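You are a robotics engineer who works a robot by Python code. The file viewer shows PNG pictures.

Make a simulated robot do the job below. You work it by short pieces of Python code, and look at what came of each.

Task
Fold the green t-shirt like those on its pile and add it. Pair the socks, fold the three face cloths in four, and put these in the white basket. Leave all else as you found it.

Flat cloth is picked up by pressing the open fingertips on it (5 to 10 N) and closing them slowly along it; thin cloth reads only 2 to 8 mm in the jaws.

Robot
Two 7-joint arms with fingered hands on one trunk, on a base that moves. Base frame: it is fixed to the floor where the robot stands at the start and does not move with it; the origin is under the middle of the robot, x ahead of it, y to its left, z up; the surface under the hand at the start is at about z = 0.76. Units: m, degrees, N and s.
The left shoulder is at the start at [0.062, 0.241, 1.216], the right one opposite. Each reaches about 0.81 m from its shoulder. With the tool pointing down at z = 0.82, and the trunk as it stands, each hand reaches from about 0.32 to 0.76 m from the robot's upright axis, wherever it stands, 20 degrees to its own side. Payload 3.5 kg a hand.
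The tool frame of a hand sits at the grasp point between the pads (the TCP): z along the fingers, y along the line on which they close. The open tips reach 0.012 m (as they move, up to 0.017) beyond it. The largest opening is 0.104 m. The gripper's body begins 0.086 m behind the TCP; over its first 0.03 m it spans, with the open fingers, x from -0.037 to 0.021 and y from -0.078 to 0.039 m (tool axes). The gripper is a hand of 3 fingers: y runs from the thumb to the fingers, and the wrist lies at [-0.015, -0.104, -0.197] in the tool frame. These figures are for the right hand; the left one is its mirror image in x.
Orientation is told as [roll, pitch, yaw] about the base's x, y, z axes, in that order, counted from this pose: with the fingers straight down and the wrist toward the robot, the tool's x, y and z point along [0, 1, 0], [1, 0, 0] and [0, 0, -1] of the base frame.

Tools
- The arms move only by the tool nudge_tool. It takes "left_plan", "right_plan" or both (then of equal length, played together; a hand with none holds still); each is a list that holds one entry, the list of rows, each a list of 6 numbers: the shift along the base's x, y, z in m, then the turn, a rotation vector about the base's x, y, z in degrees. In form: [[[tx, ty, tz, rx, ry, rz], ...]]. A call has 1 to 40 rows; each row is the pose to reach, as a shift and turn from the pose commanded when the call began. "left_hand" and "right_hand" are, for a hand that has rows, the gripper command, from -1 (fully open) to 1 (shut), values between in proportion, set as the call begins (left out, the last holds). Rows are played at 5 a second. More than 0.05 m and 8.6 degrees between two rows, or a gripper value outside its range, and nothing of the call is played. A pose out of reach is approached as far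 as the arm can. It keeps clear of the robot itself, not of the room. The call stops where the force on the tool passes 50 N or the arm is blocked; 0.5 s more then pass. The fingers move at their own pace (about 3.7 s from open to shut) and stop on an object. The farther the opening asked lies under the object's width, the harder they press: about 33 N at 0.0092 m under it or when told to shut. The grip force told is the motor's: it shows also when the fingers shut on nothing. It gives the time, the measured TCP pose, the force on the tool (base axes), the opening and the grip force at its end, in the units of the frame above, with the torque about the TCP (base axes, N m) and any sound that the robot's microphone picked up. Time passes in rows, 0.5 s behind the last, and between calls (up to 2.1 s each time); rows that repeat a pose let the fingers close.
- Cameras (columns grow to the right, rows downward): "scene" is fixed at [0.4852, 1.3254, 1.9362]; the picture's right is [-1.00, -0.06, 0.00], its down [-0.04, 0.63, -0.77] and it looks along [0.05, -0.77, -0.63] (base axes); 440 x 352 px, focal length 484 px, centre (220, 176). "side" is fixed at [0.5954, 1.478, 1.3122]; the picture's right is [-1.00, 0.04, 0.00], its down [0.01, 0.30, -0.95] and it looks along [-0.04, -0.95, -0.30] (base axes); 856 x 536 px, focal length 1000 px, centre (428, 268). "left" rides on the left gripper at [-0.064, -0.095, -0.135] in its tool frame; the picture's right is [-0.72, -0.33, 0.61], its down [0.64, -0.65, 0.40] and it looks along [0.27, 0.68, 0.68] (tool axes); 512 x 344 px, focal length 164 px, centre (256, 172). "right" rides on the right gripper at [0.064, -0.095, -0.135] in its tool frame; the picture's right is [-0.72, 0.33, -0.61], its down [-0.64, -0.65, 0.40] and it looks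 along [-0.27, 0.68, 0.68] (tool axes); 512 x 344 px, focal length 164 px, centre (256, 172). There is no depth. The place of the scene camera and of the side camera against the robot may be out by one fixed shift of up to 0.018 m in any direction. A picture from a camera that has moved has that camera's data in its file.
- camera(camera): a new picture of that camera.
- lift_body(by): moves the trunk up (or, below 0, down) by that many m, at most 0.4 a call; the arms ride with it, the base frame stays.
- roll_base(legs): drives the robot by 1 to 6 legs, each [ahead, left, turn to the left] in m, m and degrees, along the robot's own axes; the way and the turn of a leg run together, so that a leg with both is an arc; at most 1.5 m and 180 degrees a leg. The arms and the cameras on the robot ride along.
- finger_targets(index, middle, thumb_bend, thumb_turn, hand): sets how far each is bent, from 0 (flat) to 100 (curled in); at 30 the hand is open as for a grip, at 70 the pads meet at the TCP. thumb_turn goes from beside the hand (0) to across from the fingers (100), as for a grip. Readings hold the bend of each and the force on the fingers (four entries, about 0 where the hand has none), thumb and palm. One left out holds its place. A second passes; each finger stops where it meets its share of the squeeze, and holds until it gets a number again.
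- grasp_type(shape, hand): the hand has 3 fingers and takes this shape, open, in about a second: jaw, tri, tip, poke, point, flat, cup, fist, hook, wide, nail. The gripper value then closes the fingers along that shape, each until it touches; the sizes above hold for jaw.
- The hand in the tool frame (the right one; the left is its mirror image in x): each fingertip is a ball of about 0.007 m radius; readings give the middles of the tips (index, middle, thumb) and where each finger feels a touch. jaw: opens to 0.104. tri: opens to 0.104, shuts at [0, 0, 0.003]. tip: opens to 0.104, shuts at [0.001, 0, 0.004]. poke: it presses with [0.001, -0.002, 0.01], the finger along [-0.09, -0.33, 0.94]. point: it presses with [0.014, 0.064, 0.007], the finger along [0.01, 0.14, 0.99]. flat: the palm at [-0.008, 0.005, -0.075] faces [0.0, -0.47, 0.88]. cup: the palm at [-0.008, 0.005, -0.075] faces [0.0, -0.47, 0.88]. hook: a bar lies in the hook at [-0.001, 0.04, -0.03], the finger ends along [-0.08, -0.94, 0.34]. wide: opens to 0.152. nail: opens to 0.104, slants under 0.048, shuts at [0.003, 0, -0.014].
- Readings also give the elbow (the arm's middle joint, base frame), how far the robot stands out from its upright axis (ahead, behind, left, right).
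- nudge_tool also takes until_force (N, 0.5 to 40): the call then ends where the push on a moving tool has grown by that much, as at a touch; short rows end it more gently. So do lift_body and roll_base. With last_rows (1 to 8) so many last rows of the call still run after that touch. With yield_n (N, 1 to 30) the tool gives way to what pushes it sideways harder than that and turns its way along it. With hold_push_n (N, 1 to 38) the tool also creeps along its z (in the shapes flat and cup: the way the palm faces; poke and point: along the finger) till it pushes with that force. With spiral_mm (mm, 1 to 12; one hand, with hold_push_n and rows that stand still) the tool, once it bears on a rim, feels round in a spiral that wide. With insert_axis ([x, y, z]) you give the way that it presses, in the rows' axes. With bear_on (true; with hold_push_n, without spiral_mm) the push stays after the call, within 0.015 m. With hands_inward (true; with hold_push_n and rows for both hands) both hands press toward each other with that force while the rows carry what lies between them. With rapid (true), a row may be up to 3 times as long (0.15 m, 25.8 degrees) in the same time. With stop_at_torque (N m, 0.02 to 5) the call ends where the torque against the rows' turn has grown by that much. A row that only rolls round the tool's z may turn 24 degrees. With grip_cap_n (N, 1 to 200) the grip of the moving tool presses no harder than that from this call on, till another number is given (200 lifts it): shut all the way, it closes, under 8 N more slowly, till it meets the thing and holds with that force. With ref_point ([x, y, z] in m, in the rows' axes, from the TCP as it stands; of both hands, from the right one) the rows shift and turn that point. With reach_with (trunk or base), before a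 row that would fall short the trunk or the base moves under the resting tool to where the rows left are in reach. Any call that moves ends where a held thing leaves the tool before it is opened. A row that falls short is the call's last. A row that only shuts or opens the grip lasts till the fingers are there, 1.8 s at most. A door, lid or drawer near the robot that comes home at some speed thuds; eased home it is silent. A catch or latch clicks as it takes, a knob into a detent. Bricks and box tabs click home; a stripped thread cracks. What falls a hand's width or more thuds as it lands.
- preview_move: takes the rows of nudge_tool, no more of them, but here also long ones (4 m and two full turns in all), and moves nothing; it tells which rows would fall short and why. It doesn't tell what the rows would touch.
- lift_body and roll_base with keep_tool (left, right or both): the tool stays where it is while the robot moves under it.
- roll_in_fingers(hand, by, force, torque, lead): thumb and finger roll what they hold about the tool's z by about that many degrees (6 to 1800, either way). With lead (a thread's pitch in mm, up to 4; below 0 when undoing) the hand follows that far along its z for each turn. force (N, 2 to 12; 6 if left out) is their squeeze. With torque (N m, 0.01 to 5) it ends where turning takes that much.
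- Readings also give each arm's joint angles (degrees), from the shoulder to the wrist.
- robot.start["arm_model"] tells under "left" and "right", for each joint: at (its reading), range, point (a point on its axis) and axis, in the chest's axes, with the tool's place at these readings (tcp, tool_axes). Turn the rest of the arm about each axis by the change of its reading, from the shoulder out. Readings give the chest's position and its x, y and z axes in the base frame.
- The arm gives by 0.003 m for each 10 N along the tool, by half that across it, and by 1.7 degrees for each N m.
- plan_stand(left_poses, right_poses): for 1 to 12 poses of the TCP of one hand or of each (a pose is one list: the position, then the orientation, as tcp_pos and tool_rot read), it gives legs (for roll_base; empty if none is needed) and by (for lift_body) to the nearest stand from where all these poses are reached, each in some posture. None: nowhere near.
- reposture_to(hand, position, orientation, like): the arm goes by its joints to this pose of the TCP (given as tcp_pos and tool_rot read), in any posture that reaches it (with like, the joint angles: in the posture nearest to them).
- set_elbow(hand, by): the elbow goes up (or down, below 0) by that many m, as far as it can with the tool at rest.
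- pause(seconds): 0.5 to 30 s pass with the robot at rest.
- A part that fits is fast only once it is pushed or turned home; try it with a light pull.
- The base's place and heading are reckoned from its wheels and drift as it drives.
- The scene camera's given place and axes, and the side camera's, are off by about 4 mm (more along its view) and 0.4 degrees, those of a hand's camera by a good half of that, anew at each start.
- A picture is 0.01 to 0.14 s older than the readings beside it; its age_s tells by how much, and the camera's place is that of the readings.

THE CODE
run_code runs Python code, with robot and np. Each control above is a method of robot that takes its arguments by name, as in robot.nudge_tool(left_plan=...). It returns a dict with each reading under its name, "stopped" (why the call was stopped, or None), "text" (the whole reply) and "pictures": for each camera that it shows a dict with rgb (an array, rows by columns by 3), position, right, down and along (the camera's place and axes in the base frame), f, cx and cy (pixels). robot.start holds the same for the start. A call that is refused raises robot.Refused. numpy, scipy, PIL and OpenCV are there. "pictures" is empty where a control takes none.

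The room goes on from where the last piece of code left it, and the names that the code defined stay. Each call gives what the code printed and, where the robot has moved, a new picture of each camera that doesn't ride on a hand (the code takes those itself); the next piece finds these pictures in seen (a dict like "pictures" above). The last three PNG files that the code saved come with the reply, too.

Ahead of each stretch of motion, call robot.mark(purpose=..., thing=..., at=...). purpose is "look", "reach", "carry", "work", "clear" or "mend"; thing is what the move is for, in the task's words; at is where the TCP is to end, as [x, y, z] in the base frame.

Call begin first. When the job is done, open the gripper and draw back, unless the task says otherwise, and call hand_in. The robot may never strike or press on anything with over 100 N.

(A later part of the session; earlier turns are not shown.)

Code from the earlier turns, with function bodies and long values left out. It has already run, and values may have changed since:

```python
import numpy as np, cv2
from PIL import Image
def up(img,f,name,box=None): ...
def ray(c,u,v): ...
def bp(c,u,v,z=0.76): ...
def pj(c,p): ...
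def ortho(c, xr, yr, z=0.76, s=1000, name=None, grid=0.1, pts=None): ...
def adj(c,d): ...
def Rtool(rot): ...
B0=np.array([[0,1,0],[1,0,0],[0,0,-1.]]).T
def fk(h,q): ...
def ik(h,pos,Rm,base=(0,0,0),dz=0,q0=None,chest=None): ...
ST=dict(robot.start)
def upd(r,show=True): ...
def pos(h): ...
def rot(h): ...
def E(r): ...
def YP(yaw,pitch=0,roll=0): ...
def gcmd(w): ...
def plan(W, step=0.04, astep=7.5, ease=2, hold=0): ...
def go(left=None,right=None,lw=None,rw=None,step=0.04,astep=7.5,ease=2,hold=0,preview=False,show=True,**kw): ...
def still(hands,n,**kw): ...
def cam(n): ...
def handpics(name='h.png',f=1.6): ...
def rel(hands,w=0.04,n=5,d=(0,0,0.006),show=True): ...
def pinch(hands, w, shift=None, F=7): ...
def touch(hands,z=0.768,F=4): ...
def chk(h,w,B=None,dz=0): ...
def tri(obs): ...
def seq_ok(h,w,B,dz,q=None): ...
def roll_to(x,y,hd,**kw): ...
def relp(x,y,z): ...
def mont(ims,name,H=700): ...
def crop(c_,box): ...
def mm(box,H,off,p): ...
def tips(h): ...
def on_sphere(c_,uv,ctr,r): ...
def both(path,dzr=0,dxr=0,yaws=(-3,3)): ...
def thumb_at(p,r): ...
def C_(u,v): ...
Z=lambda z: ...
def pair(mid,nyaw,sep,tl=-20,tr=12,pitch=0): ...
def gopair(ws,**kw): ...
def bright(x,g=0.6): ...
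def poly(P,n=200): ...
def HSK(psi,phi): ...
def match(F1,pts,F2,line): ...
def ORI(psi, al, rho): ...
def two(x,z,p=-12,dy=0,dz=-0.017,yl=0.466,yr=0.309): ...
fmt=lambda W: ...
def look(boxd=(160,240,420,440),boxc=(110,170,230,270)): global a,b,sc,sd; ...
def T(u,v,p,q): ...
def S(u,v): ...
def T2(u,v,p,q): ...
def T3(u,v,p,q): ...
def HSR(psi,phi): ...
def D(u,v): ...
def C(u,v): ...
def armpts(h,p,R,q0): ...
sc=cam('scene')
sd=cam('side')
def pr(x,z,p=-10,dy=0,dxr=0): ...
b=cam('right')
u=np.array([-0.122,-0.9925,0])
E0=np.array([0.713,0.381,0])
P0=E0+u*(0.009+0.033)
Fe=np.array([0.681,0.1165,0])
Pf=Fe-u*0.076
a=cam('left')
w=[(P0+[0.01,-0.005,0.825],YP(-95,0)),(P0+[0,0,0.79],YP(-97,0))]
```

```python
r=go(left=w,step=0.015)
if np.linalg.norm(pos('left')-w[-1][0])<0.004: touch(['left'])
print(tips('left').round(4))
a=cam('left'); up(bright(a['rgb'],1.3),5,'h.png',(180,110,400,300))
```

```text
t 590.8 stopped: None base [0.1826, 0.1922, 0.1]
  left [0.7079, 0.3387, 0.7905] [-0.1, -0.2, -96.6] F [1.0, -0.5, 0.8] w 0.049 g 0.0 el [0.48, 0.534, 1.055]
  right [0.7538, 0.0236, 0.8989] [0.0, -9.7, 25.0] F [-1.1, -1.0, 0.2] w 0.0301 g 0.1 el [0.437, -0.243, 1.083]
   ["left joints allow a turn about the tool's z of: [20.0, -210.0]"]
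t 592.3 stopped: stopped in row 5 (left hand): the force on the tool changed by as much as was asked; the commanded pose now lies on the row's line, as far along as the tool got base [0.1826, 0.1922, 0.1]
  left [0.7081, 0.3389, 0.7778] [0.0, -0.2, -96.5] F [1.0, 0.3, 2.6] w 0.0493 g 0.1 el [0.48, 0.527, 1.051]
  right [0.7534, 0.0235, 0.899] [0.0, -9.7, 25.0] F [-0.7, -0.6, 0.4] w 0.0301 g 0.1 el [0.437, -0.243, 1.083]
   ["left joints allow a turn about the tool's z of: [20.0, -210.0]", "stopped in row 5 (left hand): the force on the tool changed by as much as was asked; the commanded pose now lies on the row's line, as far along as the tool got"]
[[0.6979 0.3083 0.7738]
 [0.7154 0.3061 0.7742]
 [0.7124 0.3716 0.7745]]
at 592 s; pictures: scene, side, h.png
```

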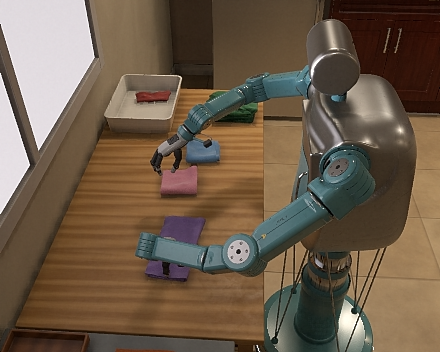

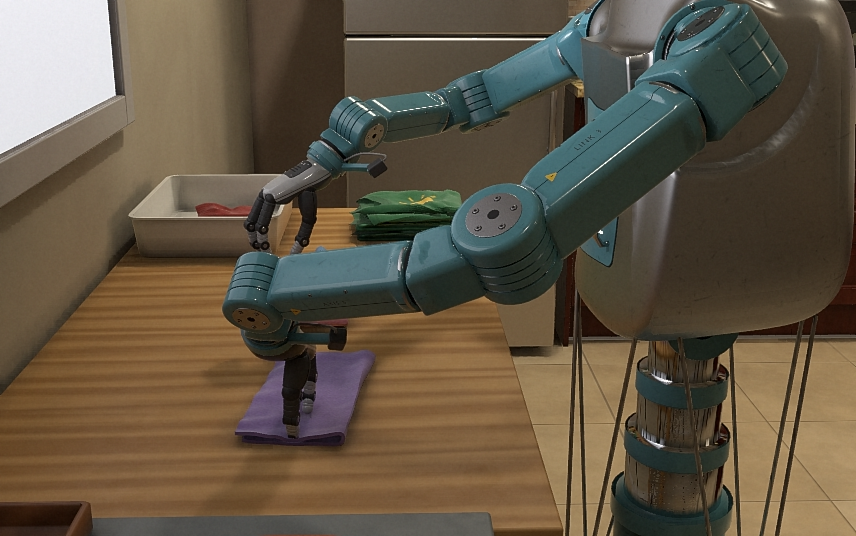

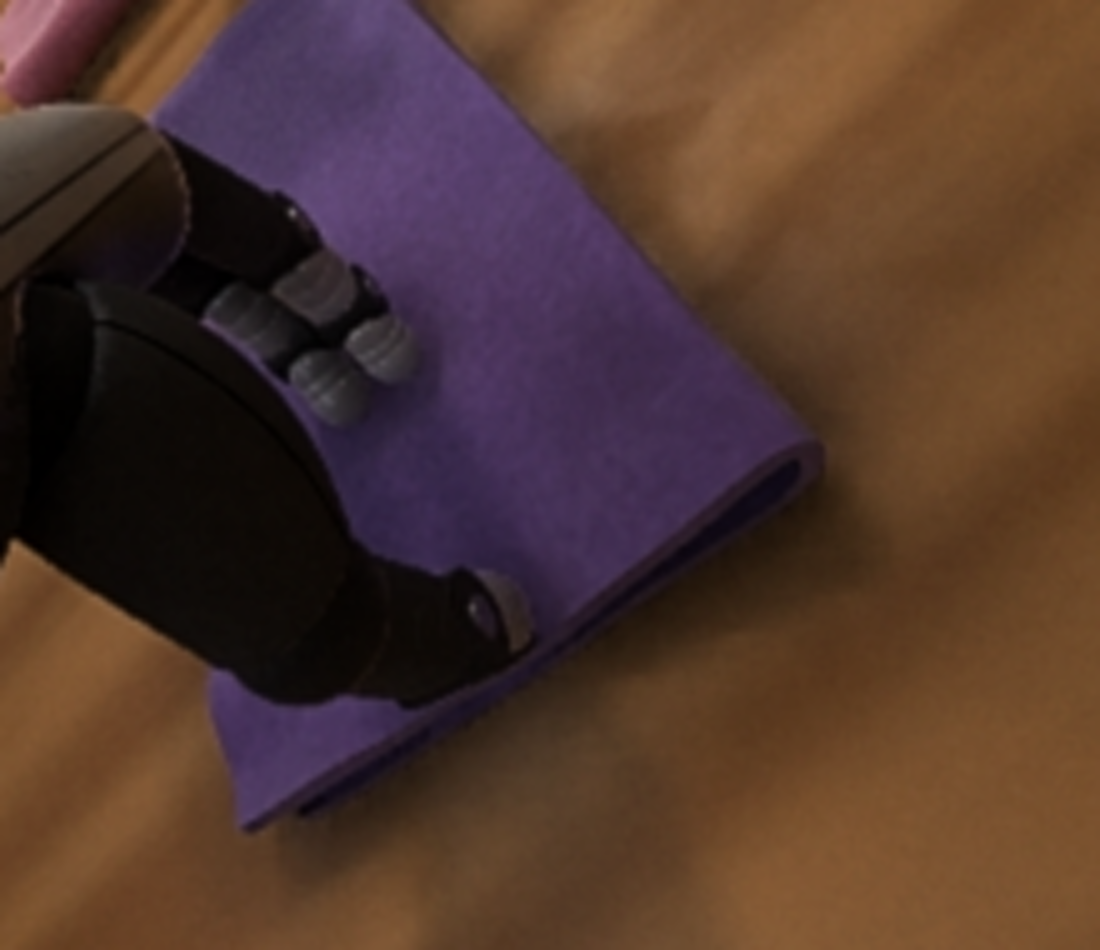

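```python
robot.mark(purpose='work',thing='purple face cloth',at=list(Pf+[0,0,0.804]))
still(['left'],2,hold_push_n=10)
pinch(['left'],0.05,{'left':tuple(u*0.008)},F=10)
p=pos('left'); q=np.r_[p[:2],0]
go(left=[(q+u*0.008+[0,0,0.80],YP(-97,4)),(q+u*0.04+[0,0,0.826],YP(-97,12)),(q+u*0.075+[0,0,0.834],YP(-97,18))],step=0.014)
look((200,290,440,470),(130,190,230,300))
```

```text
t 593.1 stopped: None base [0.1826, 0.1922, 0.1]
  left [0.7082, 0.3385, 0.7762] [0.1, -0.3, -96.5] F [1.3, 1.0, 6.9] w 0.0504 g 0.0 el [0.48, 0.526, 1.05]
  right [0.7534, 0.0235, 0.899] [0.0, -9.8, 25.0] F [-0.6, -0.8, 0.4] w 0.0301 g 0.1 el [0.437, -0.243, 1.083]
   ["left joints allow a turn about the tool's z of: [20.0, -210.0]"]
t 598.0 stopped: None base [0.1826, 0.1922, 0.1]
  left [0.7084, 0.3319, 0.7778] [0.4, -0.1, -96.8] F [0.2, 2.6, 10.4] w 0.0 g 33.7 el [0.481, 0.524, 1.05]
  right [0.7532, 0.0235, 0.8994] [0.0, -9.8, 25.0] F [-0.5, -0.8, 0.2] w 0.0301 g 0.0 el [0.437, -0.243, 1.083]
   ["left joints allow a turn about the tool's z of: [20.0, -200.0]"]
t 600.2 stopped: None base [0.1826, 0.1922, 0.1]
  left [0.6973, 0.2561, 0.8285] [-0.3, 17.9, -97.0] F [0.8, -0.2, -0.6] w 0.0 g 33.0 el [0.511, 0.478, 1.078]
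  right [0.7538, 0.0235, 0.899] [0.0, -9.7, 25.0] F [-0.5, -0.6, 0.0] w 0.0301 g 0.0 el [0.437, -0.243, 1.083]
   ["left joints allow a turn about the tool's z of: [30.0, -170.0]"]
at 600 s; pictures: scene, side, sd.png, sc.png, h.png
```

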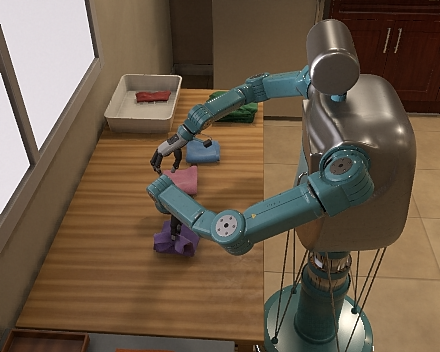

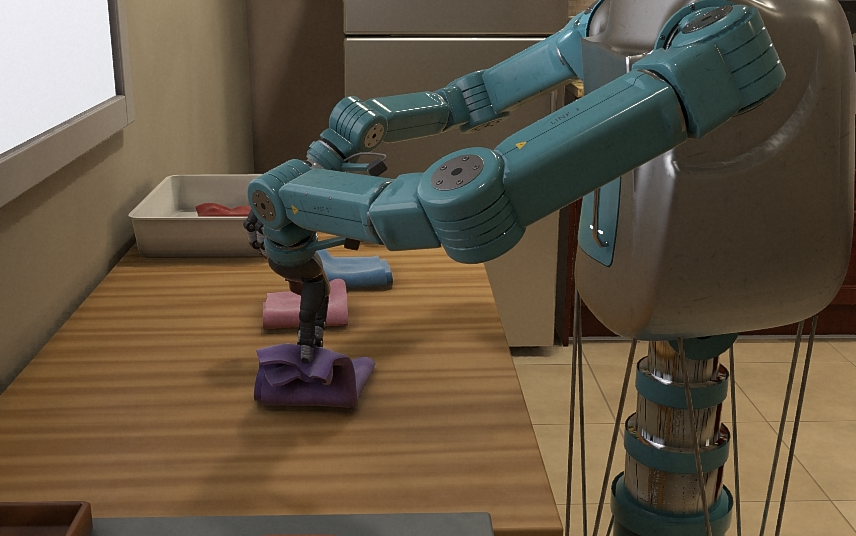

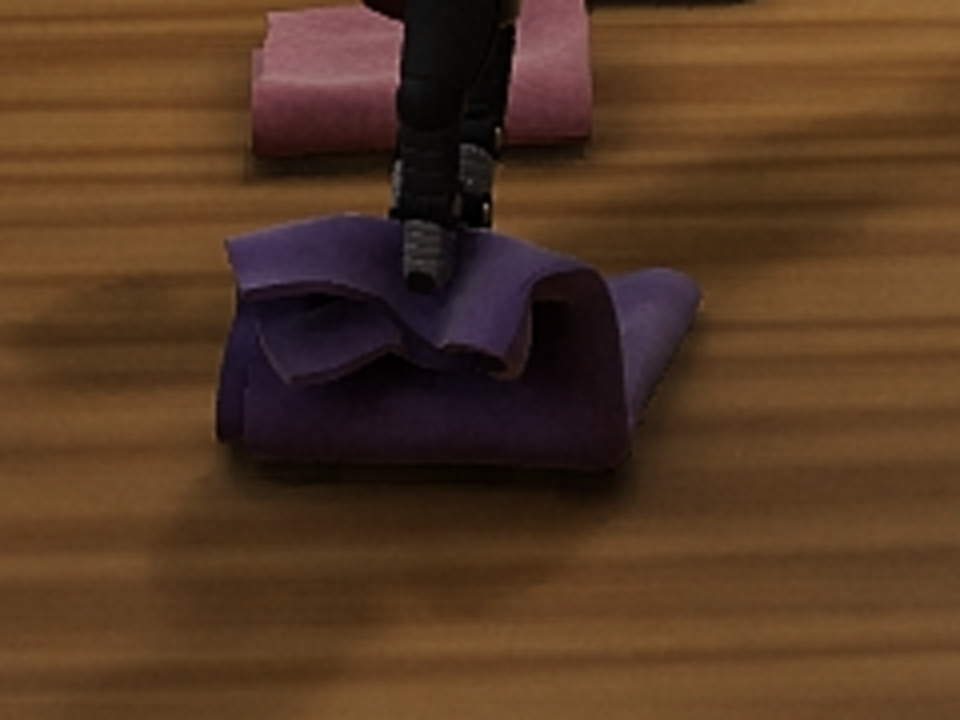

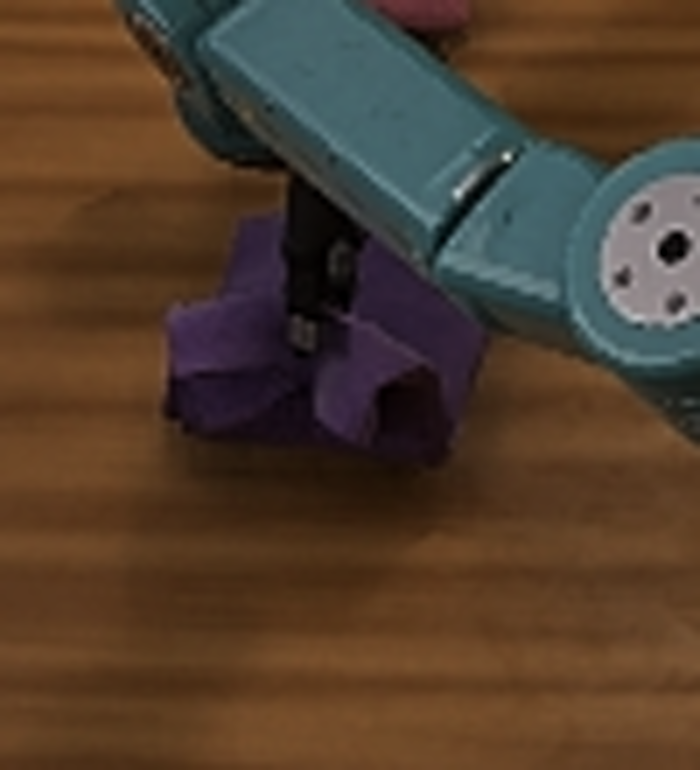

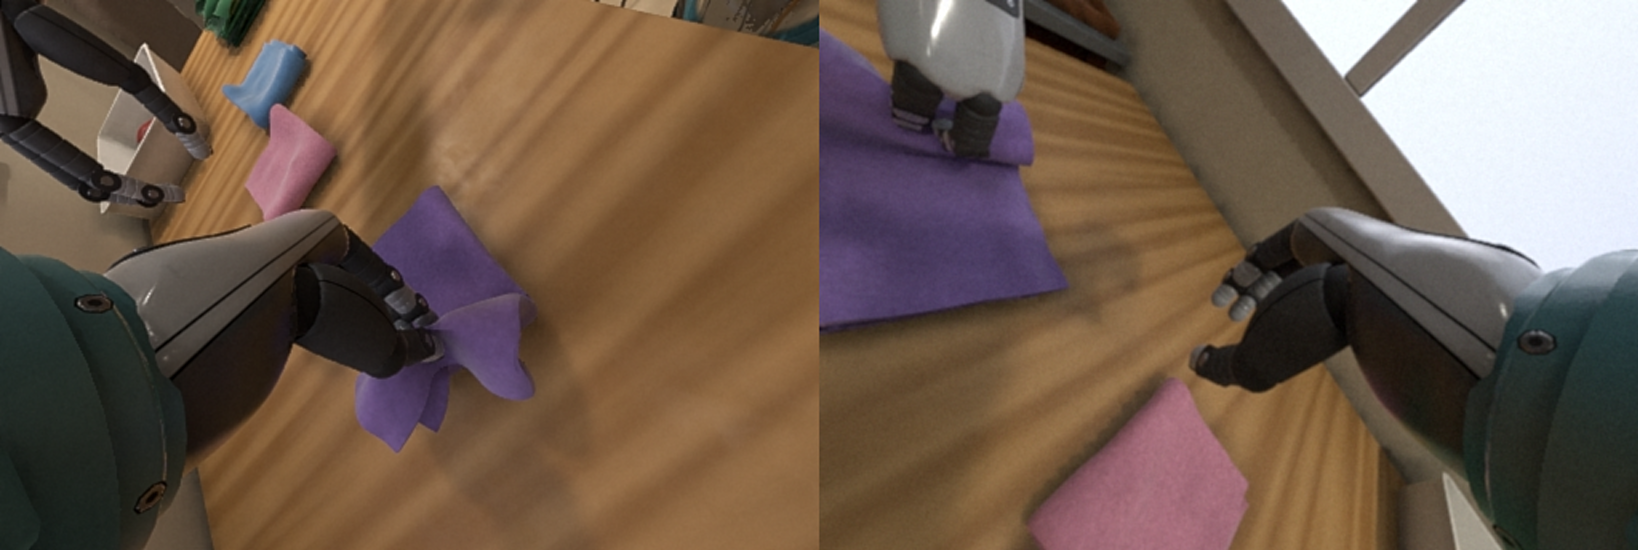

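```python
Pf=Fe-u*0.070
w=[(Pf-u*0.03+[0,0,0.829],YP(-97,27)),(Pf+[0,0,0.812],YP(-97,35))]
go(left=w,step=0.012,astep=4)
a=cam('left'); b=cam('right')
robot.mark(purpose='clear',thing='purple face cloth',at=[0.64,0.21,0.89])
go(left=[(Pf+u*0.013+[0,0,0.822],YP(-97,30)),(Pf+u*0.02+[0,0,0.842],YP(-97,16))],lw=0.06,step=0.006,astep=3,ease=0)
go(left=[(Pf+u*0.015+[0,0,0.875],YP(-85,5)),((0.66,0.21,0.90),YP(-50,-8))],lw=0.047,step=0.02)
look((200,290,440,470),(130,190,230,300))
```

```text
t 602.3 stopped: None base [0.1826, 0.1922, 0.1]
  left [0.6892, 0.1872, 0.8121] [0.1, 35.0, -96.8] F [2.1, -1.1, 0.0] w 0.0 g 33.2 el [0.515, 0.357, 1.102]
  right [0.7539, 0.0236, 0.8989] [0.0, -9.7, 25.0] F [-1.3, -0.9, -0.1] w 0.0301 g 0.0 el [0.437, -0.243, 1.083]
   ["left joints allow a turn about the tool's z of: [10.0, -120.0]"]
t 604.4 stopped: None base [0.1826, 0.1922, 0.1]
  left [0.6877, 0.1655, 0.8422] [-0.1, 16.1, -97.3] F [1.3, -0.5, 0.2] w 0.0598 g 0.1 el [0.525, 0.416, 1.101]
  right [0.7538, 0.0234, 0.8988] [0.0, -9.7, 24.9] F [-0.9, -1.1, -0.1] w 0.0301 g 0.0 el [0.436, -0.243, 1.083]
   ["left joints allow a turn about the tool's z of: [20.0, -120.0]"]
t 606.5 stopped: None base [0.1826, 0.1922, 0.1]
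  left [0.6601, 0.2099, 0.9003] [-0.1, -8.3, -49.9] F [-0.1, 0.1, -0.5] w 0.0465 g 0.1 el [0.463, 0.571, 1.059]
  right [0.7537, 0.0235, 0.8989] [0.0, -9.7, 25.0] F [-0.9, -0.8, 0.4] w 0.0301 g 0.0 el [0.436, -0.243, 1.083]
   ["left joints allow a turn about the tool's z of: [180.0, -90.0]"]
at 607 s; pictures: scene, side, sd.png, sc.png, h.png
```

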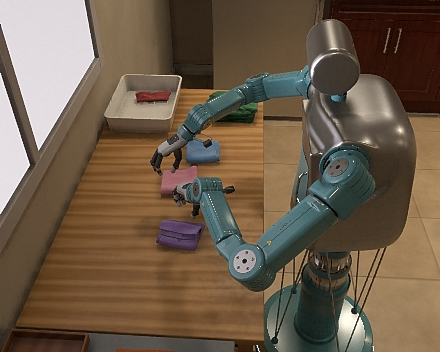

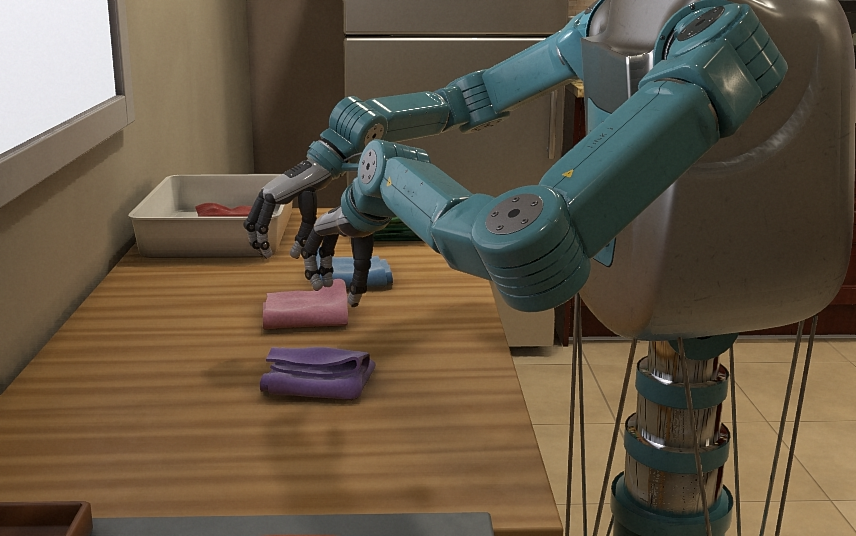

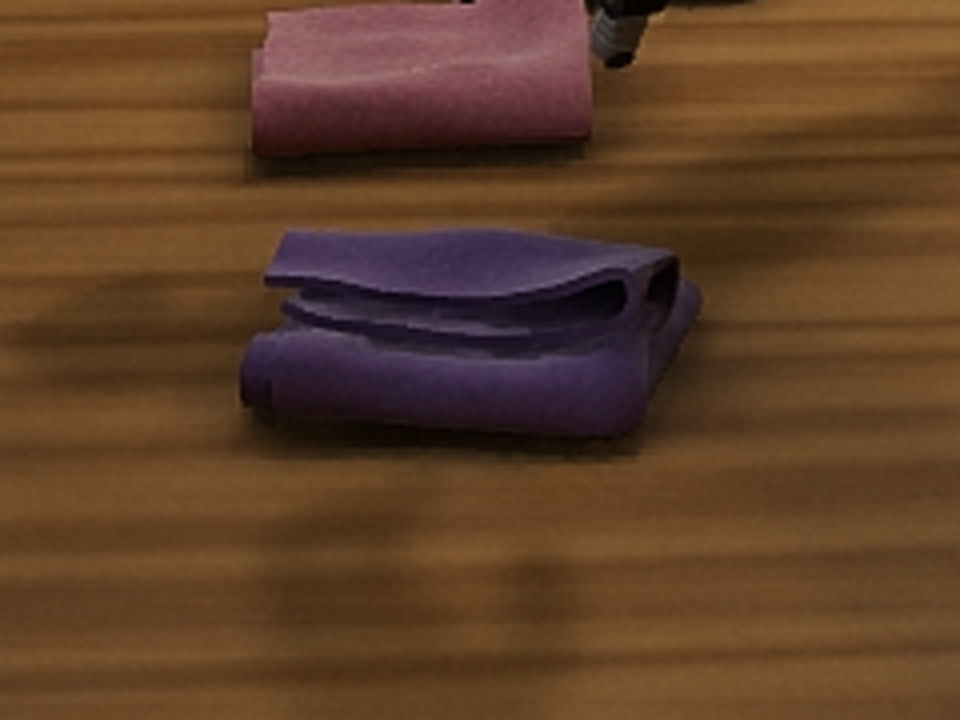

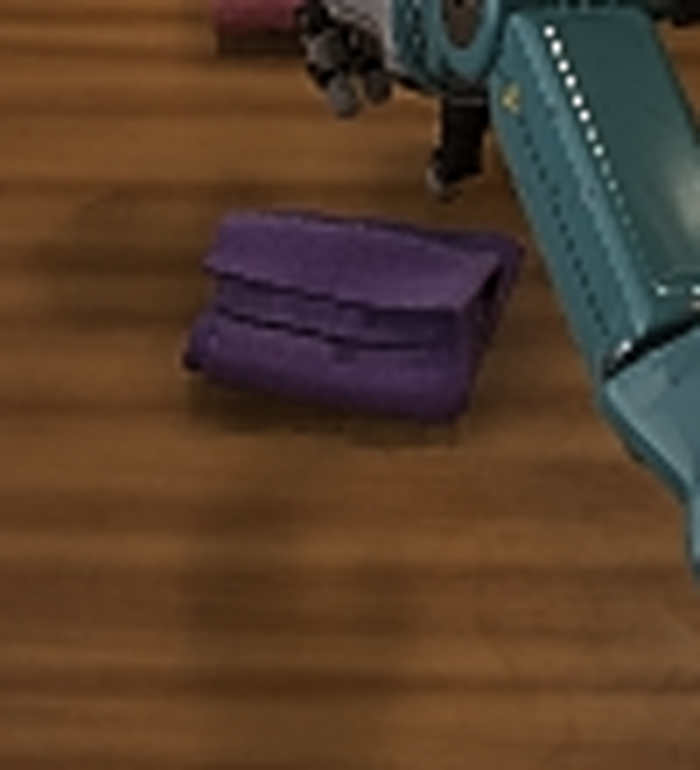

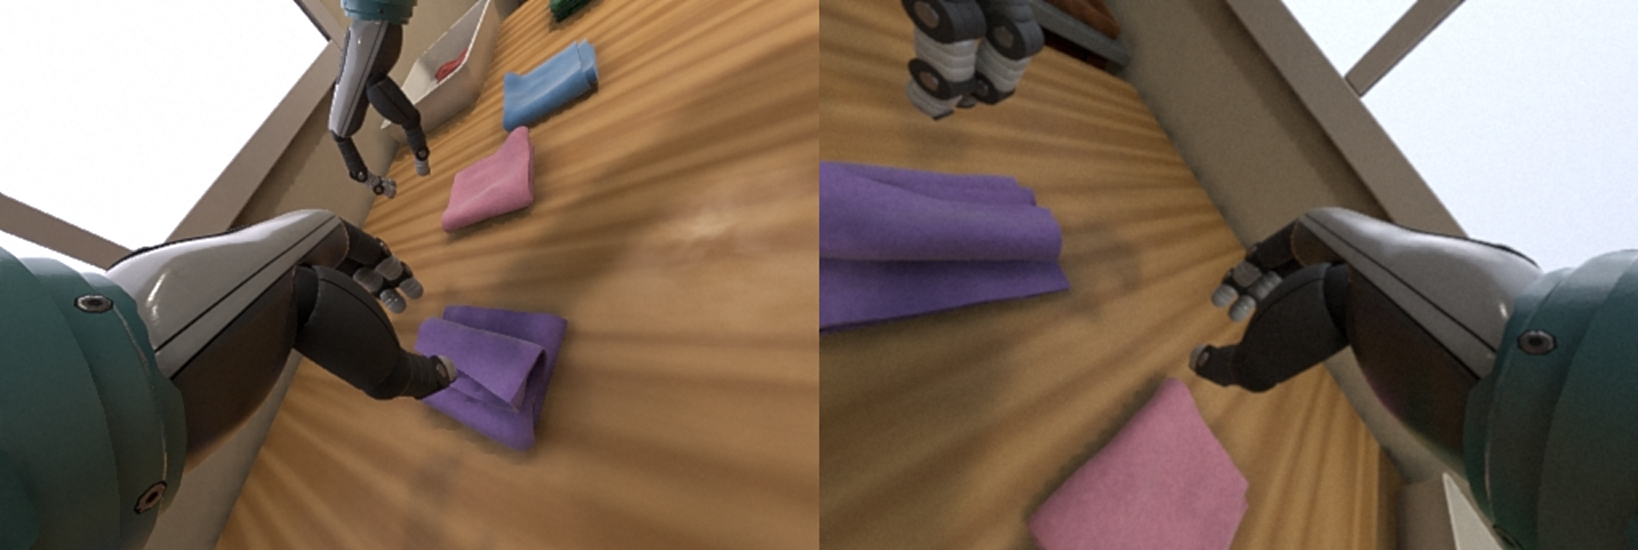

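```python
def T4(u_,v,p,q): return tri([(sd,(200+u_/4,290+v/4)),(sc,(130+p/7,190+q/7))])
print('upper corner',T4(266,280,205,266)); print('lower corner',T4(282,310,218,312)); print('lower mid',T4(470,338,345,344)); print('upper mid',T4(470,302,335,300)); print('loop',T4(632,290,465,315)); print('ridge far',T4(285,233,222,216)); print('ridge near',T4(678,255,502,262)); print('spine far',T4(241,380,185,360)); print('spine near',T4(645,405,468,405))
```

```text
upper corner (array([0.7601, 0.2014, 0.7974]), [np.float64(0.1), np.float64(0.1)])
lower corner (array([0.7502, 0.2321, 0.799 ]), [np.float64(0.8), np.float64(0.3)])
lower mid (array([0.6887, 0.2435, 0.7929]), [np.float64(0.1), np.float64(0.0)])
upper mid (array([0.6931, 0.2196, 0.7963]), [np.float64(2.4), np.float64(1.0)])
loop (array([0.6344, 0.233 , 0.8045]), [np.float64(0.6), np.float64(0.2)])
ridge far (array([0.756 , 0.1735, 0.8033]), [np.float64(0.1), np.float64(0.0)])
ridge near (array([0.6201, 0.1951, 0.8015]), [np.float64(0.2), np.float64(0.1)])
spine far (array([0.7641, 0.2458, 0.7803]), [np.float64(0.1), np.float64(0.0)])
spine near (array([0.6306, 0.263 , 0.7764]), [np.float64(0.2), np.float64(0.1)])
at 607 s; pictures: none, as the robot has not moved
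```

```python
def thumb_to_tcp(t,R,w): return np.array(t)+E(R).as_matrix()@B0@np.array([0,w/2+0.008,-0.003])
R27=YP(-97,-27)
th=[(0.698,0.272,0.825),(0.696,0.258,0.794),(0.695,0.247,0.7885),(0.693,0.225,0.791),(0.69,0.20,0.803),(0.687,0.175,0.814),(0.684,0.15,0.813),(0.682,0.132,0.812)]
W=[(thumb_to_tcp(t,R27,0.07),R27) for t in th]
robot.mark(purpose='mend',thing='purple face cloth',at=list(W[-1][0]))
go(left=[(W[0][0]+[-0.01,0,0.02],YP(-85,-22)),W[0]],right=[((0.73,-0.02,0.92),YP(20,-10)),((0.70,-0.06,0.93),YP(15,-10))],lw=0.07,step=0.025)
go(left=W[1:],step=0.009,ease=1)
go(left=[(W[-1][0]+[-0.005,0.01,0.04],YP(-85,-22)),((0.65,0.19,0.90),YP(-40,-12))],lw=0.047,step=0.025)
look((200,290,440,470),(130,190,230,300))
```

```text
t 608.9 stopped: None base [0.1826, 0.1922, 0.1]
  left [0.6933, 0.2355, 0.8471] [-0.2, -26.7, -96.7] F [1.0, -0.2, 0.2] w 0.0693 g 0.1 el [0.48, 0.519, 1.046]
  right [0.7, -0.0602, 0.9297] [-0.1, -10.2, 14.8] F [-1.1, -0.5, 0.8] w 0.0301 g 0.1 el [0.371, -0.306, 1.114]
   ["left joints allow a turn about the tool's z of: [30.0, -40.0]", "right joints allow a turn about the tool's z of: [130.0, -200.0]"]
t 613.3 stopped: None base [0.1826, 0.1922, 0.1]
  left [0.6775, 0.0961, 0.8339] [0.4, -27.0, -97.4] F [0.7, 0.3, -0.4] w 0.0696 g 0.0 el [0.491, 0.425, 1.04]
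  right [0.7001, -0.06, 0.9297] [-0.1, -10.2, 14.9] F [-1.2, -0.4, 0.6] w 0.0301 g 0.1 el [0.371, -0.306, 1.114]
   ["left joints allow a turn about the tool's z of: [10.0, -30.0]"]
t 615.7 stopped: None base [0.1826, 0.1922, 0.1]
  left [0.6503, 0.1896, 0.8998] [-0.4, -12.0, -39.6] F [0.5, -0.5, -0.3] w 0.0455 g 0.1 el [0.466, 0.56, 1.054]
  right [0.7001, -0.0602, 0.9296] [-0.1, -10.2, 14.8] F [-0.9, -0.6, 0.4] w 0.0301 g 0.1 el [0.371, -0.306, 1.114]
   ["left joints allow a turn about the tool's z of: [200.0, -80.0]"]
at 616 s; pictures: scene, side, sd.png, sc.png, h.png
```

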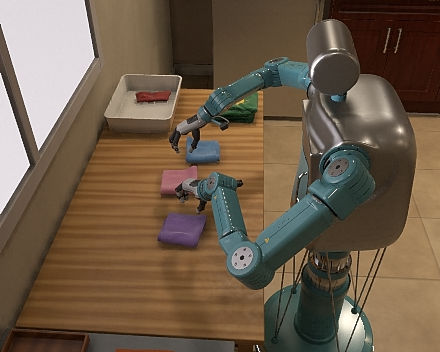

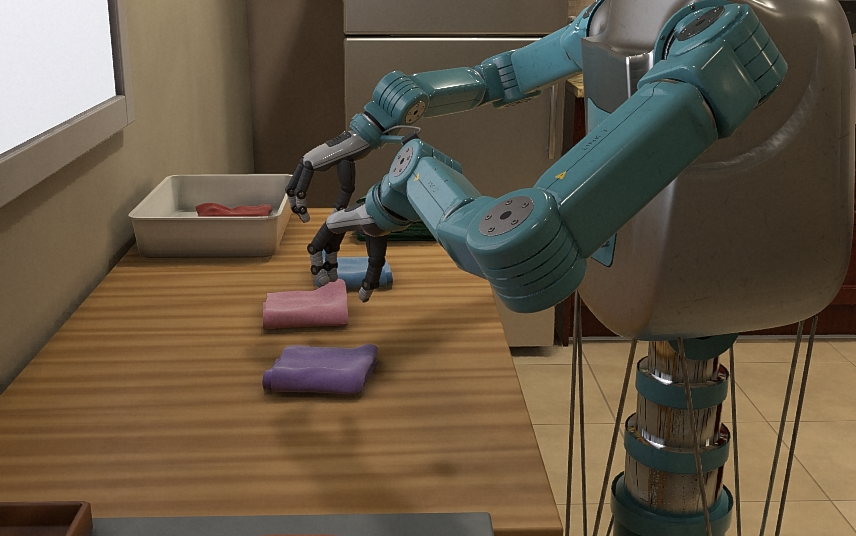

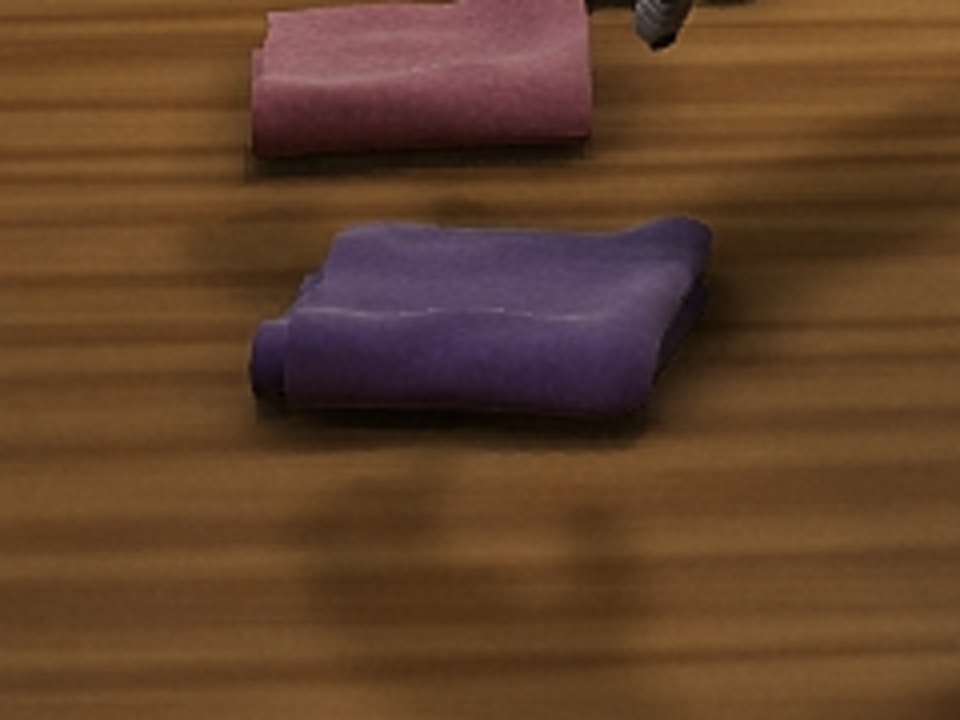

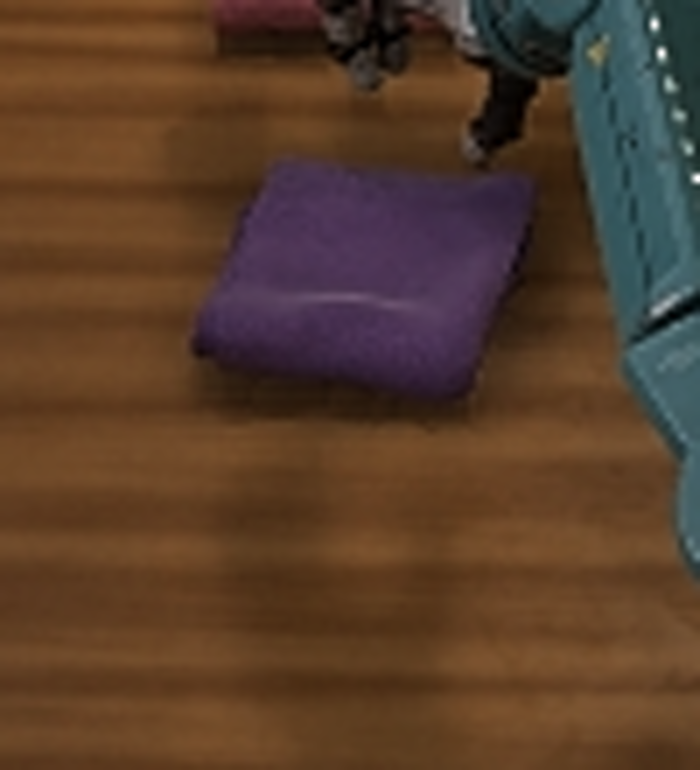

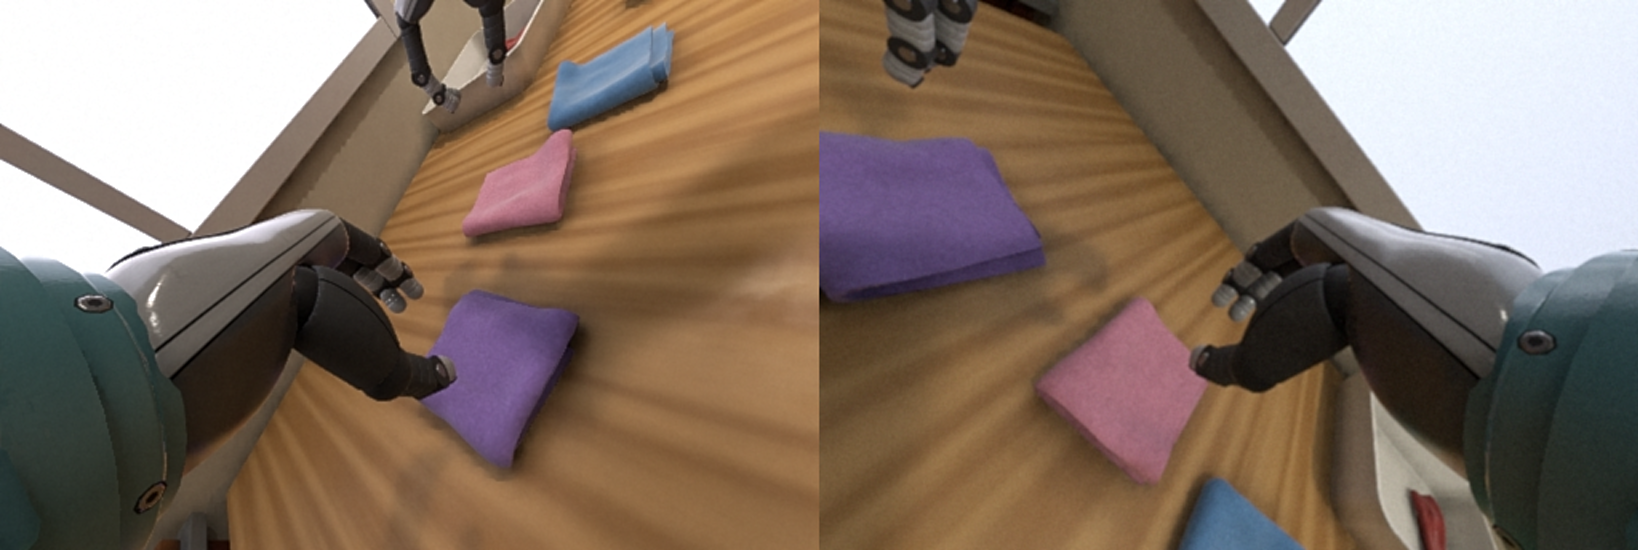

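```python
ortho(a,(0.57,0.80),(0.05,0.30),z=0.780,s=3200,name='o1.png',grid=0.02); ortho(b,(0.57,0.80),(0.05,0.30),z=0.778,s=3200,name='o2.png',grid=0.02)
A=cv2.resize(bright(a['rgb'],1.3)[170:305,255:375],None,fx=6,fy=6,interpolation=cv2.INTER_CUBIC); Bq=cv2.resize(bright(b['rgb'],1.7)[70:205,0:150],None,fx=6,fy=6,interpolation=cv2.INTER_CUBIC)
Image.fromarray(np.concatenate([A,Bq],1)).save('h.png')
```

```text
at 616 s; pictures: o1.png, o2.png, h.png
```

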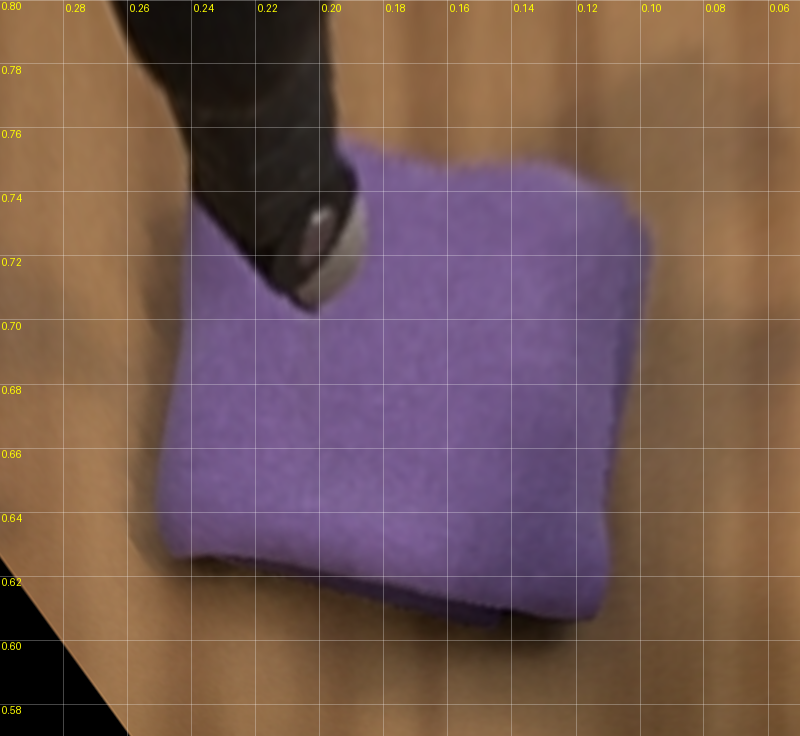

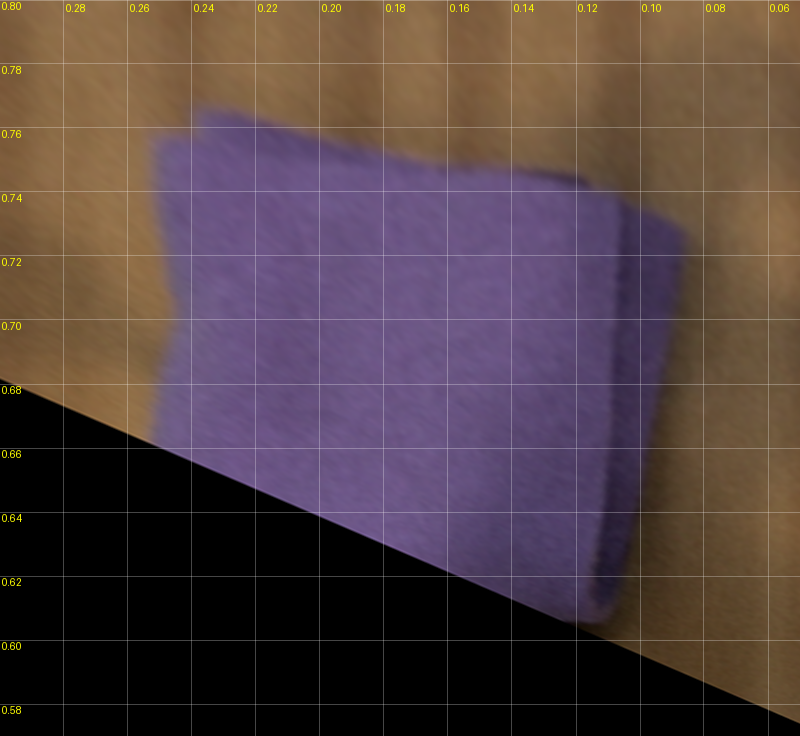

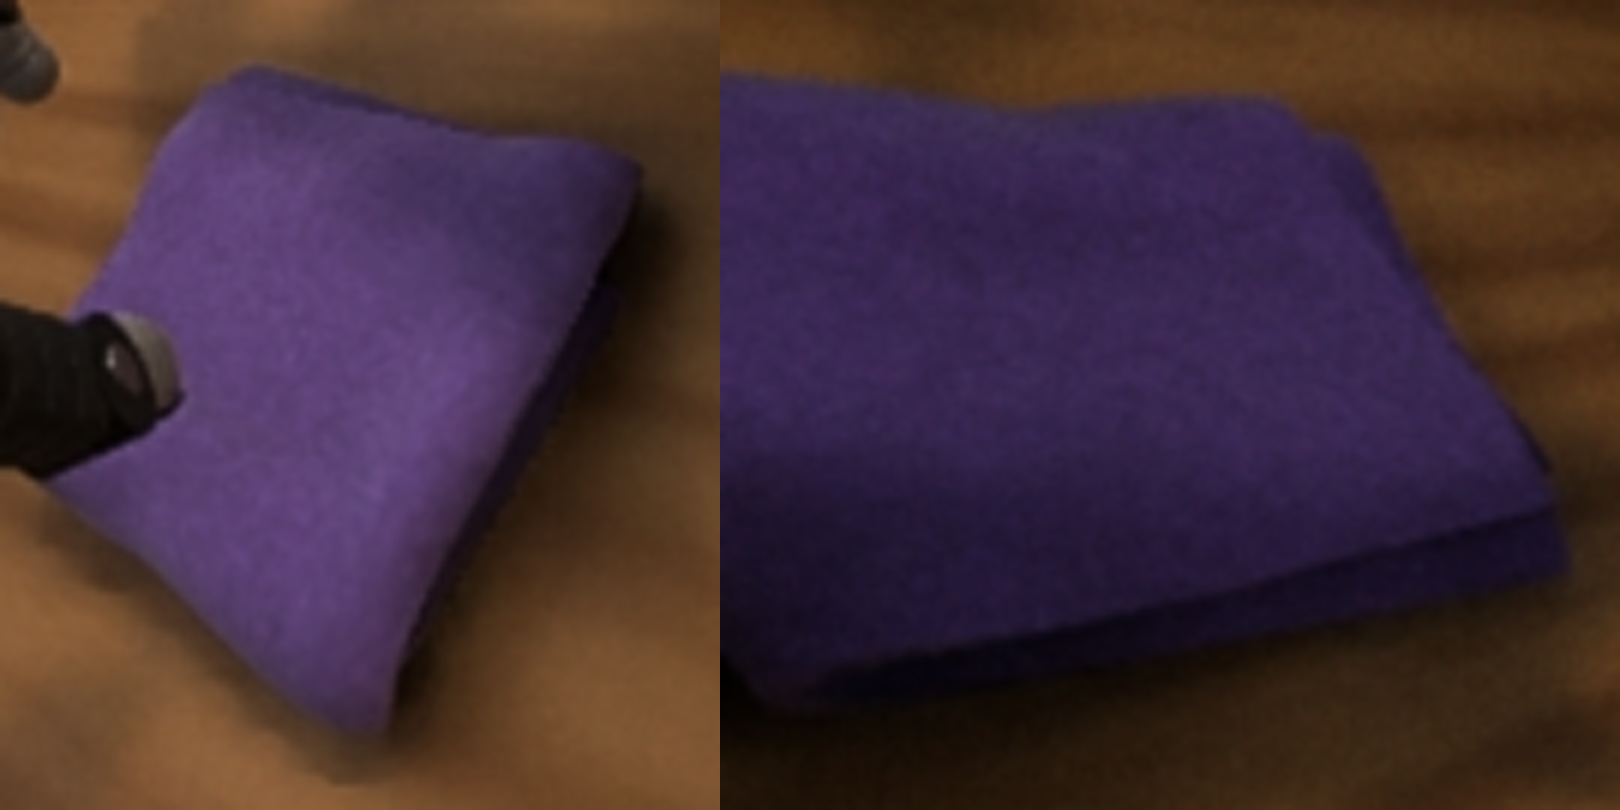

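```python
Rg=YP(-8,-12); T=np.array([0.606,0.193,0.769]); G=thumb_to_tcp(T,Rg,0.047); print(G)
robot.mark(purpose='reach',thing='purple face cloth',at=list(G))
go(left=[(G+[0,0,0.06],YP(-15,-12)),(G+[0,0,0.018],Rg)],step=0.025)
go(left=[(G+[0,0,-0.006],None)],step=0.005,ease=0,until_force=4)
print(tips('left').round(4))
sd=cam('side'); a=cam('left'); up(bright(sd['rgb'],1.4),5,'sd.png',(240,290,440,420)); up(bright(a['rgb'],1.3),5,'h.png',(180,110,400,300))
```

```text
[0.63589413 0.18879865 0.77848366]
t 617.4 stopped: None base [0.1826, 0.1922, 0.1]
  left [0.6352, 0.1885, 0.796] [0.3, -11.9, -8.5] F [0.7, 0.0, -0.3] w 0.0455 g 0.0 el [0.42, 0.493, 0.977]
  right [0.7002, -0.0601, 0.9296] [-0.1, -10.2, 14.9] F [-0.8, -1.1, 0.8] w 0.0301 g 0.0 el [0.371, -0.306, 1.114]
   ["left joints allow a turn about the tool's z of: [80.0, -70.0]"]
t 619.1 stopped: stopped in row 5 (left hand): the force on the tool changed by as much as was asked; the commanded pose now lies on the row's line, as far along as the tool got base [0.1825, 0.1922, 0.1]
  left [0.636, 0.1889, 0.7793] [0.3, -12.0, -8.5] F [0.6, 0.1, 1.9] w 0.0462 g 0.1 el [0.415, 0.491, 0.973]
  right [0.6999, -0.0601, 0.9297] [-0.1, -10.2, 14.8] F [-0.6, -1.4, 0.6] w 0.0301 g 0.0 el [0.371, -0.306, 1.114]
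   ["left joints allow a turn about the tool's z of: [80.0, -60.0]", "stopped in row 5 (left hand): the force on the tool changed by as much as was asked; the commanded pose now lies on the row's line, as far along as the tool got"]
[[0.6656 0.1784 0.7812]
 [0.6673 0.1953 0.7822]
 [0.6057 0.1935 0.7696]]
at 619 s; pictures: scene, side, sd.png, h.png
```

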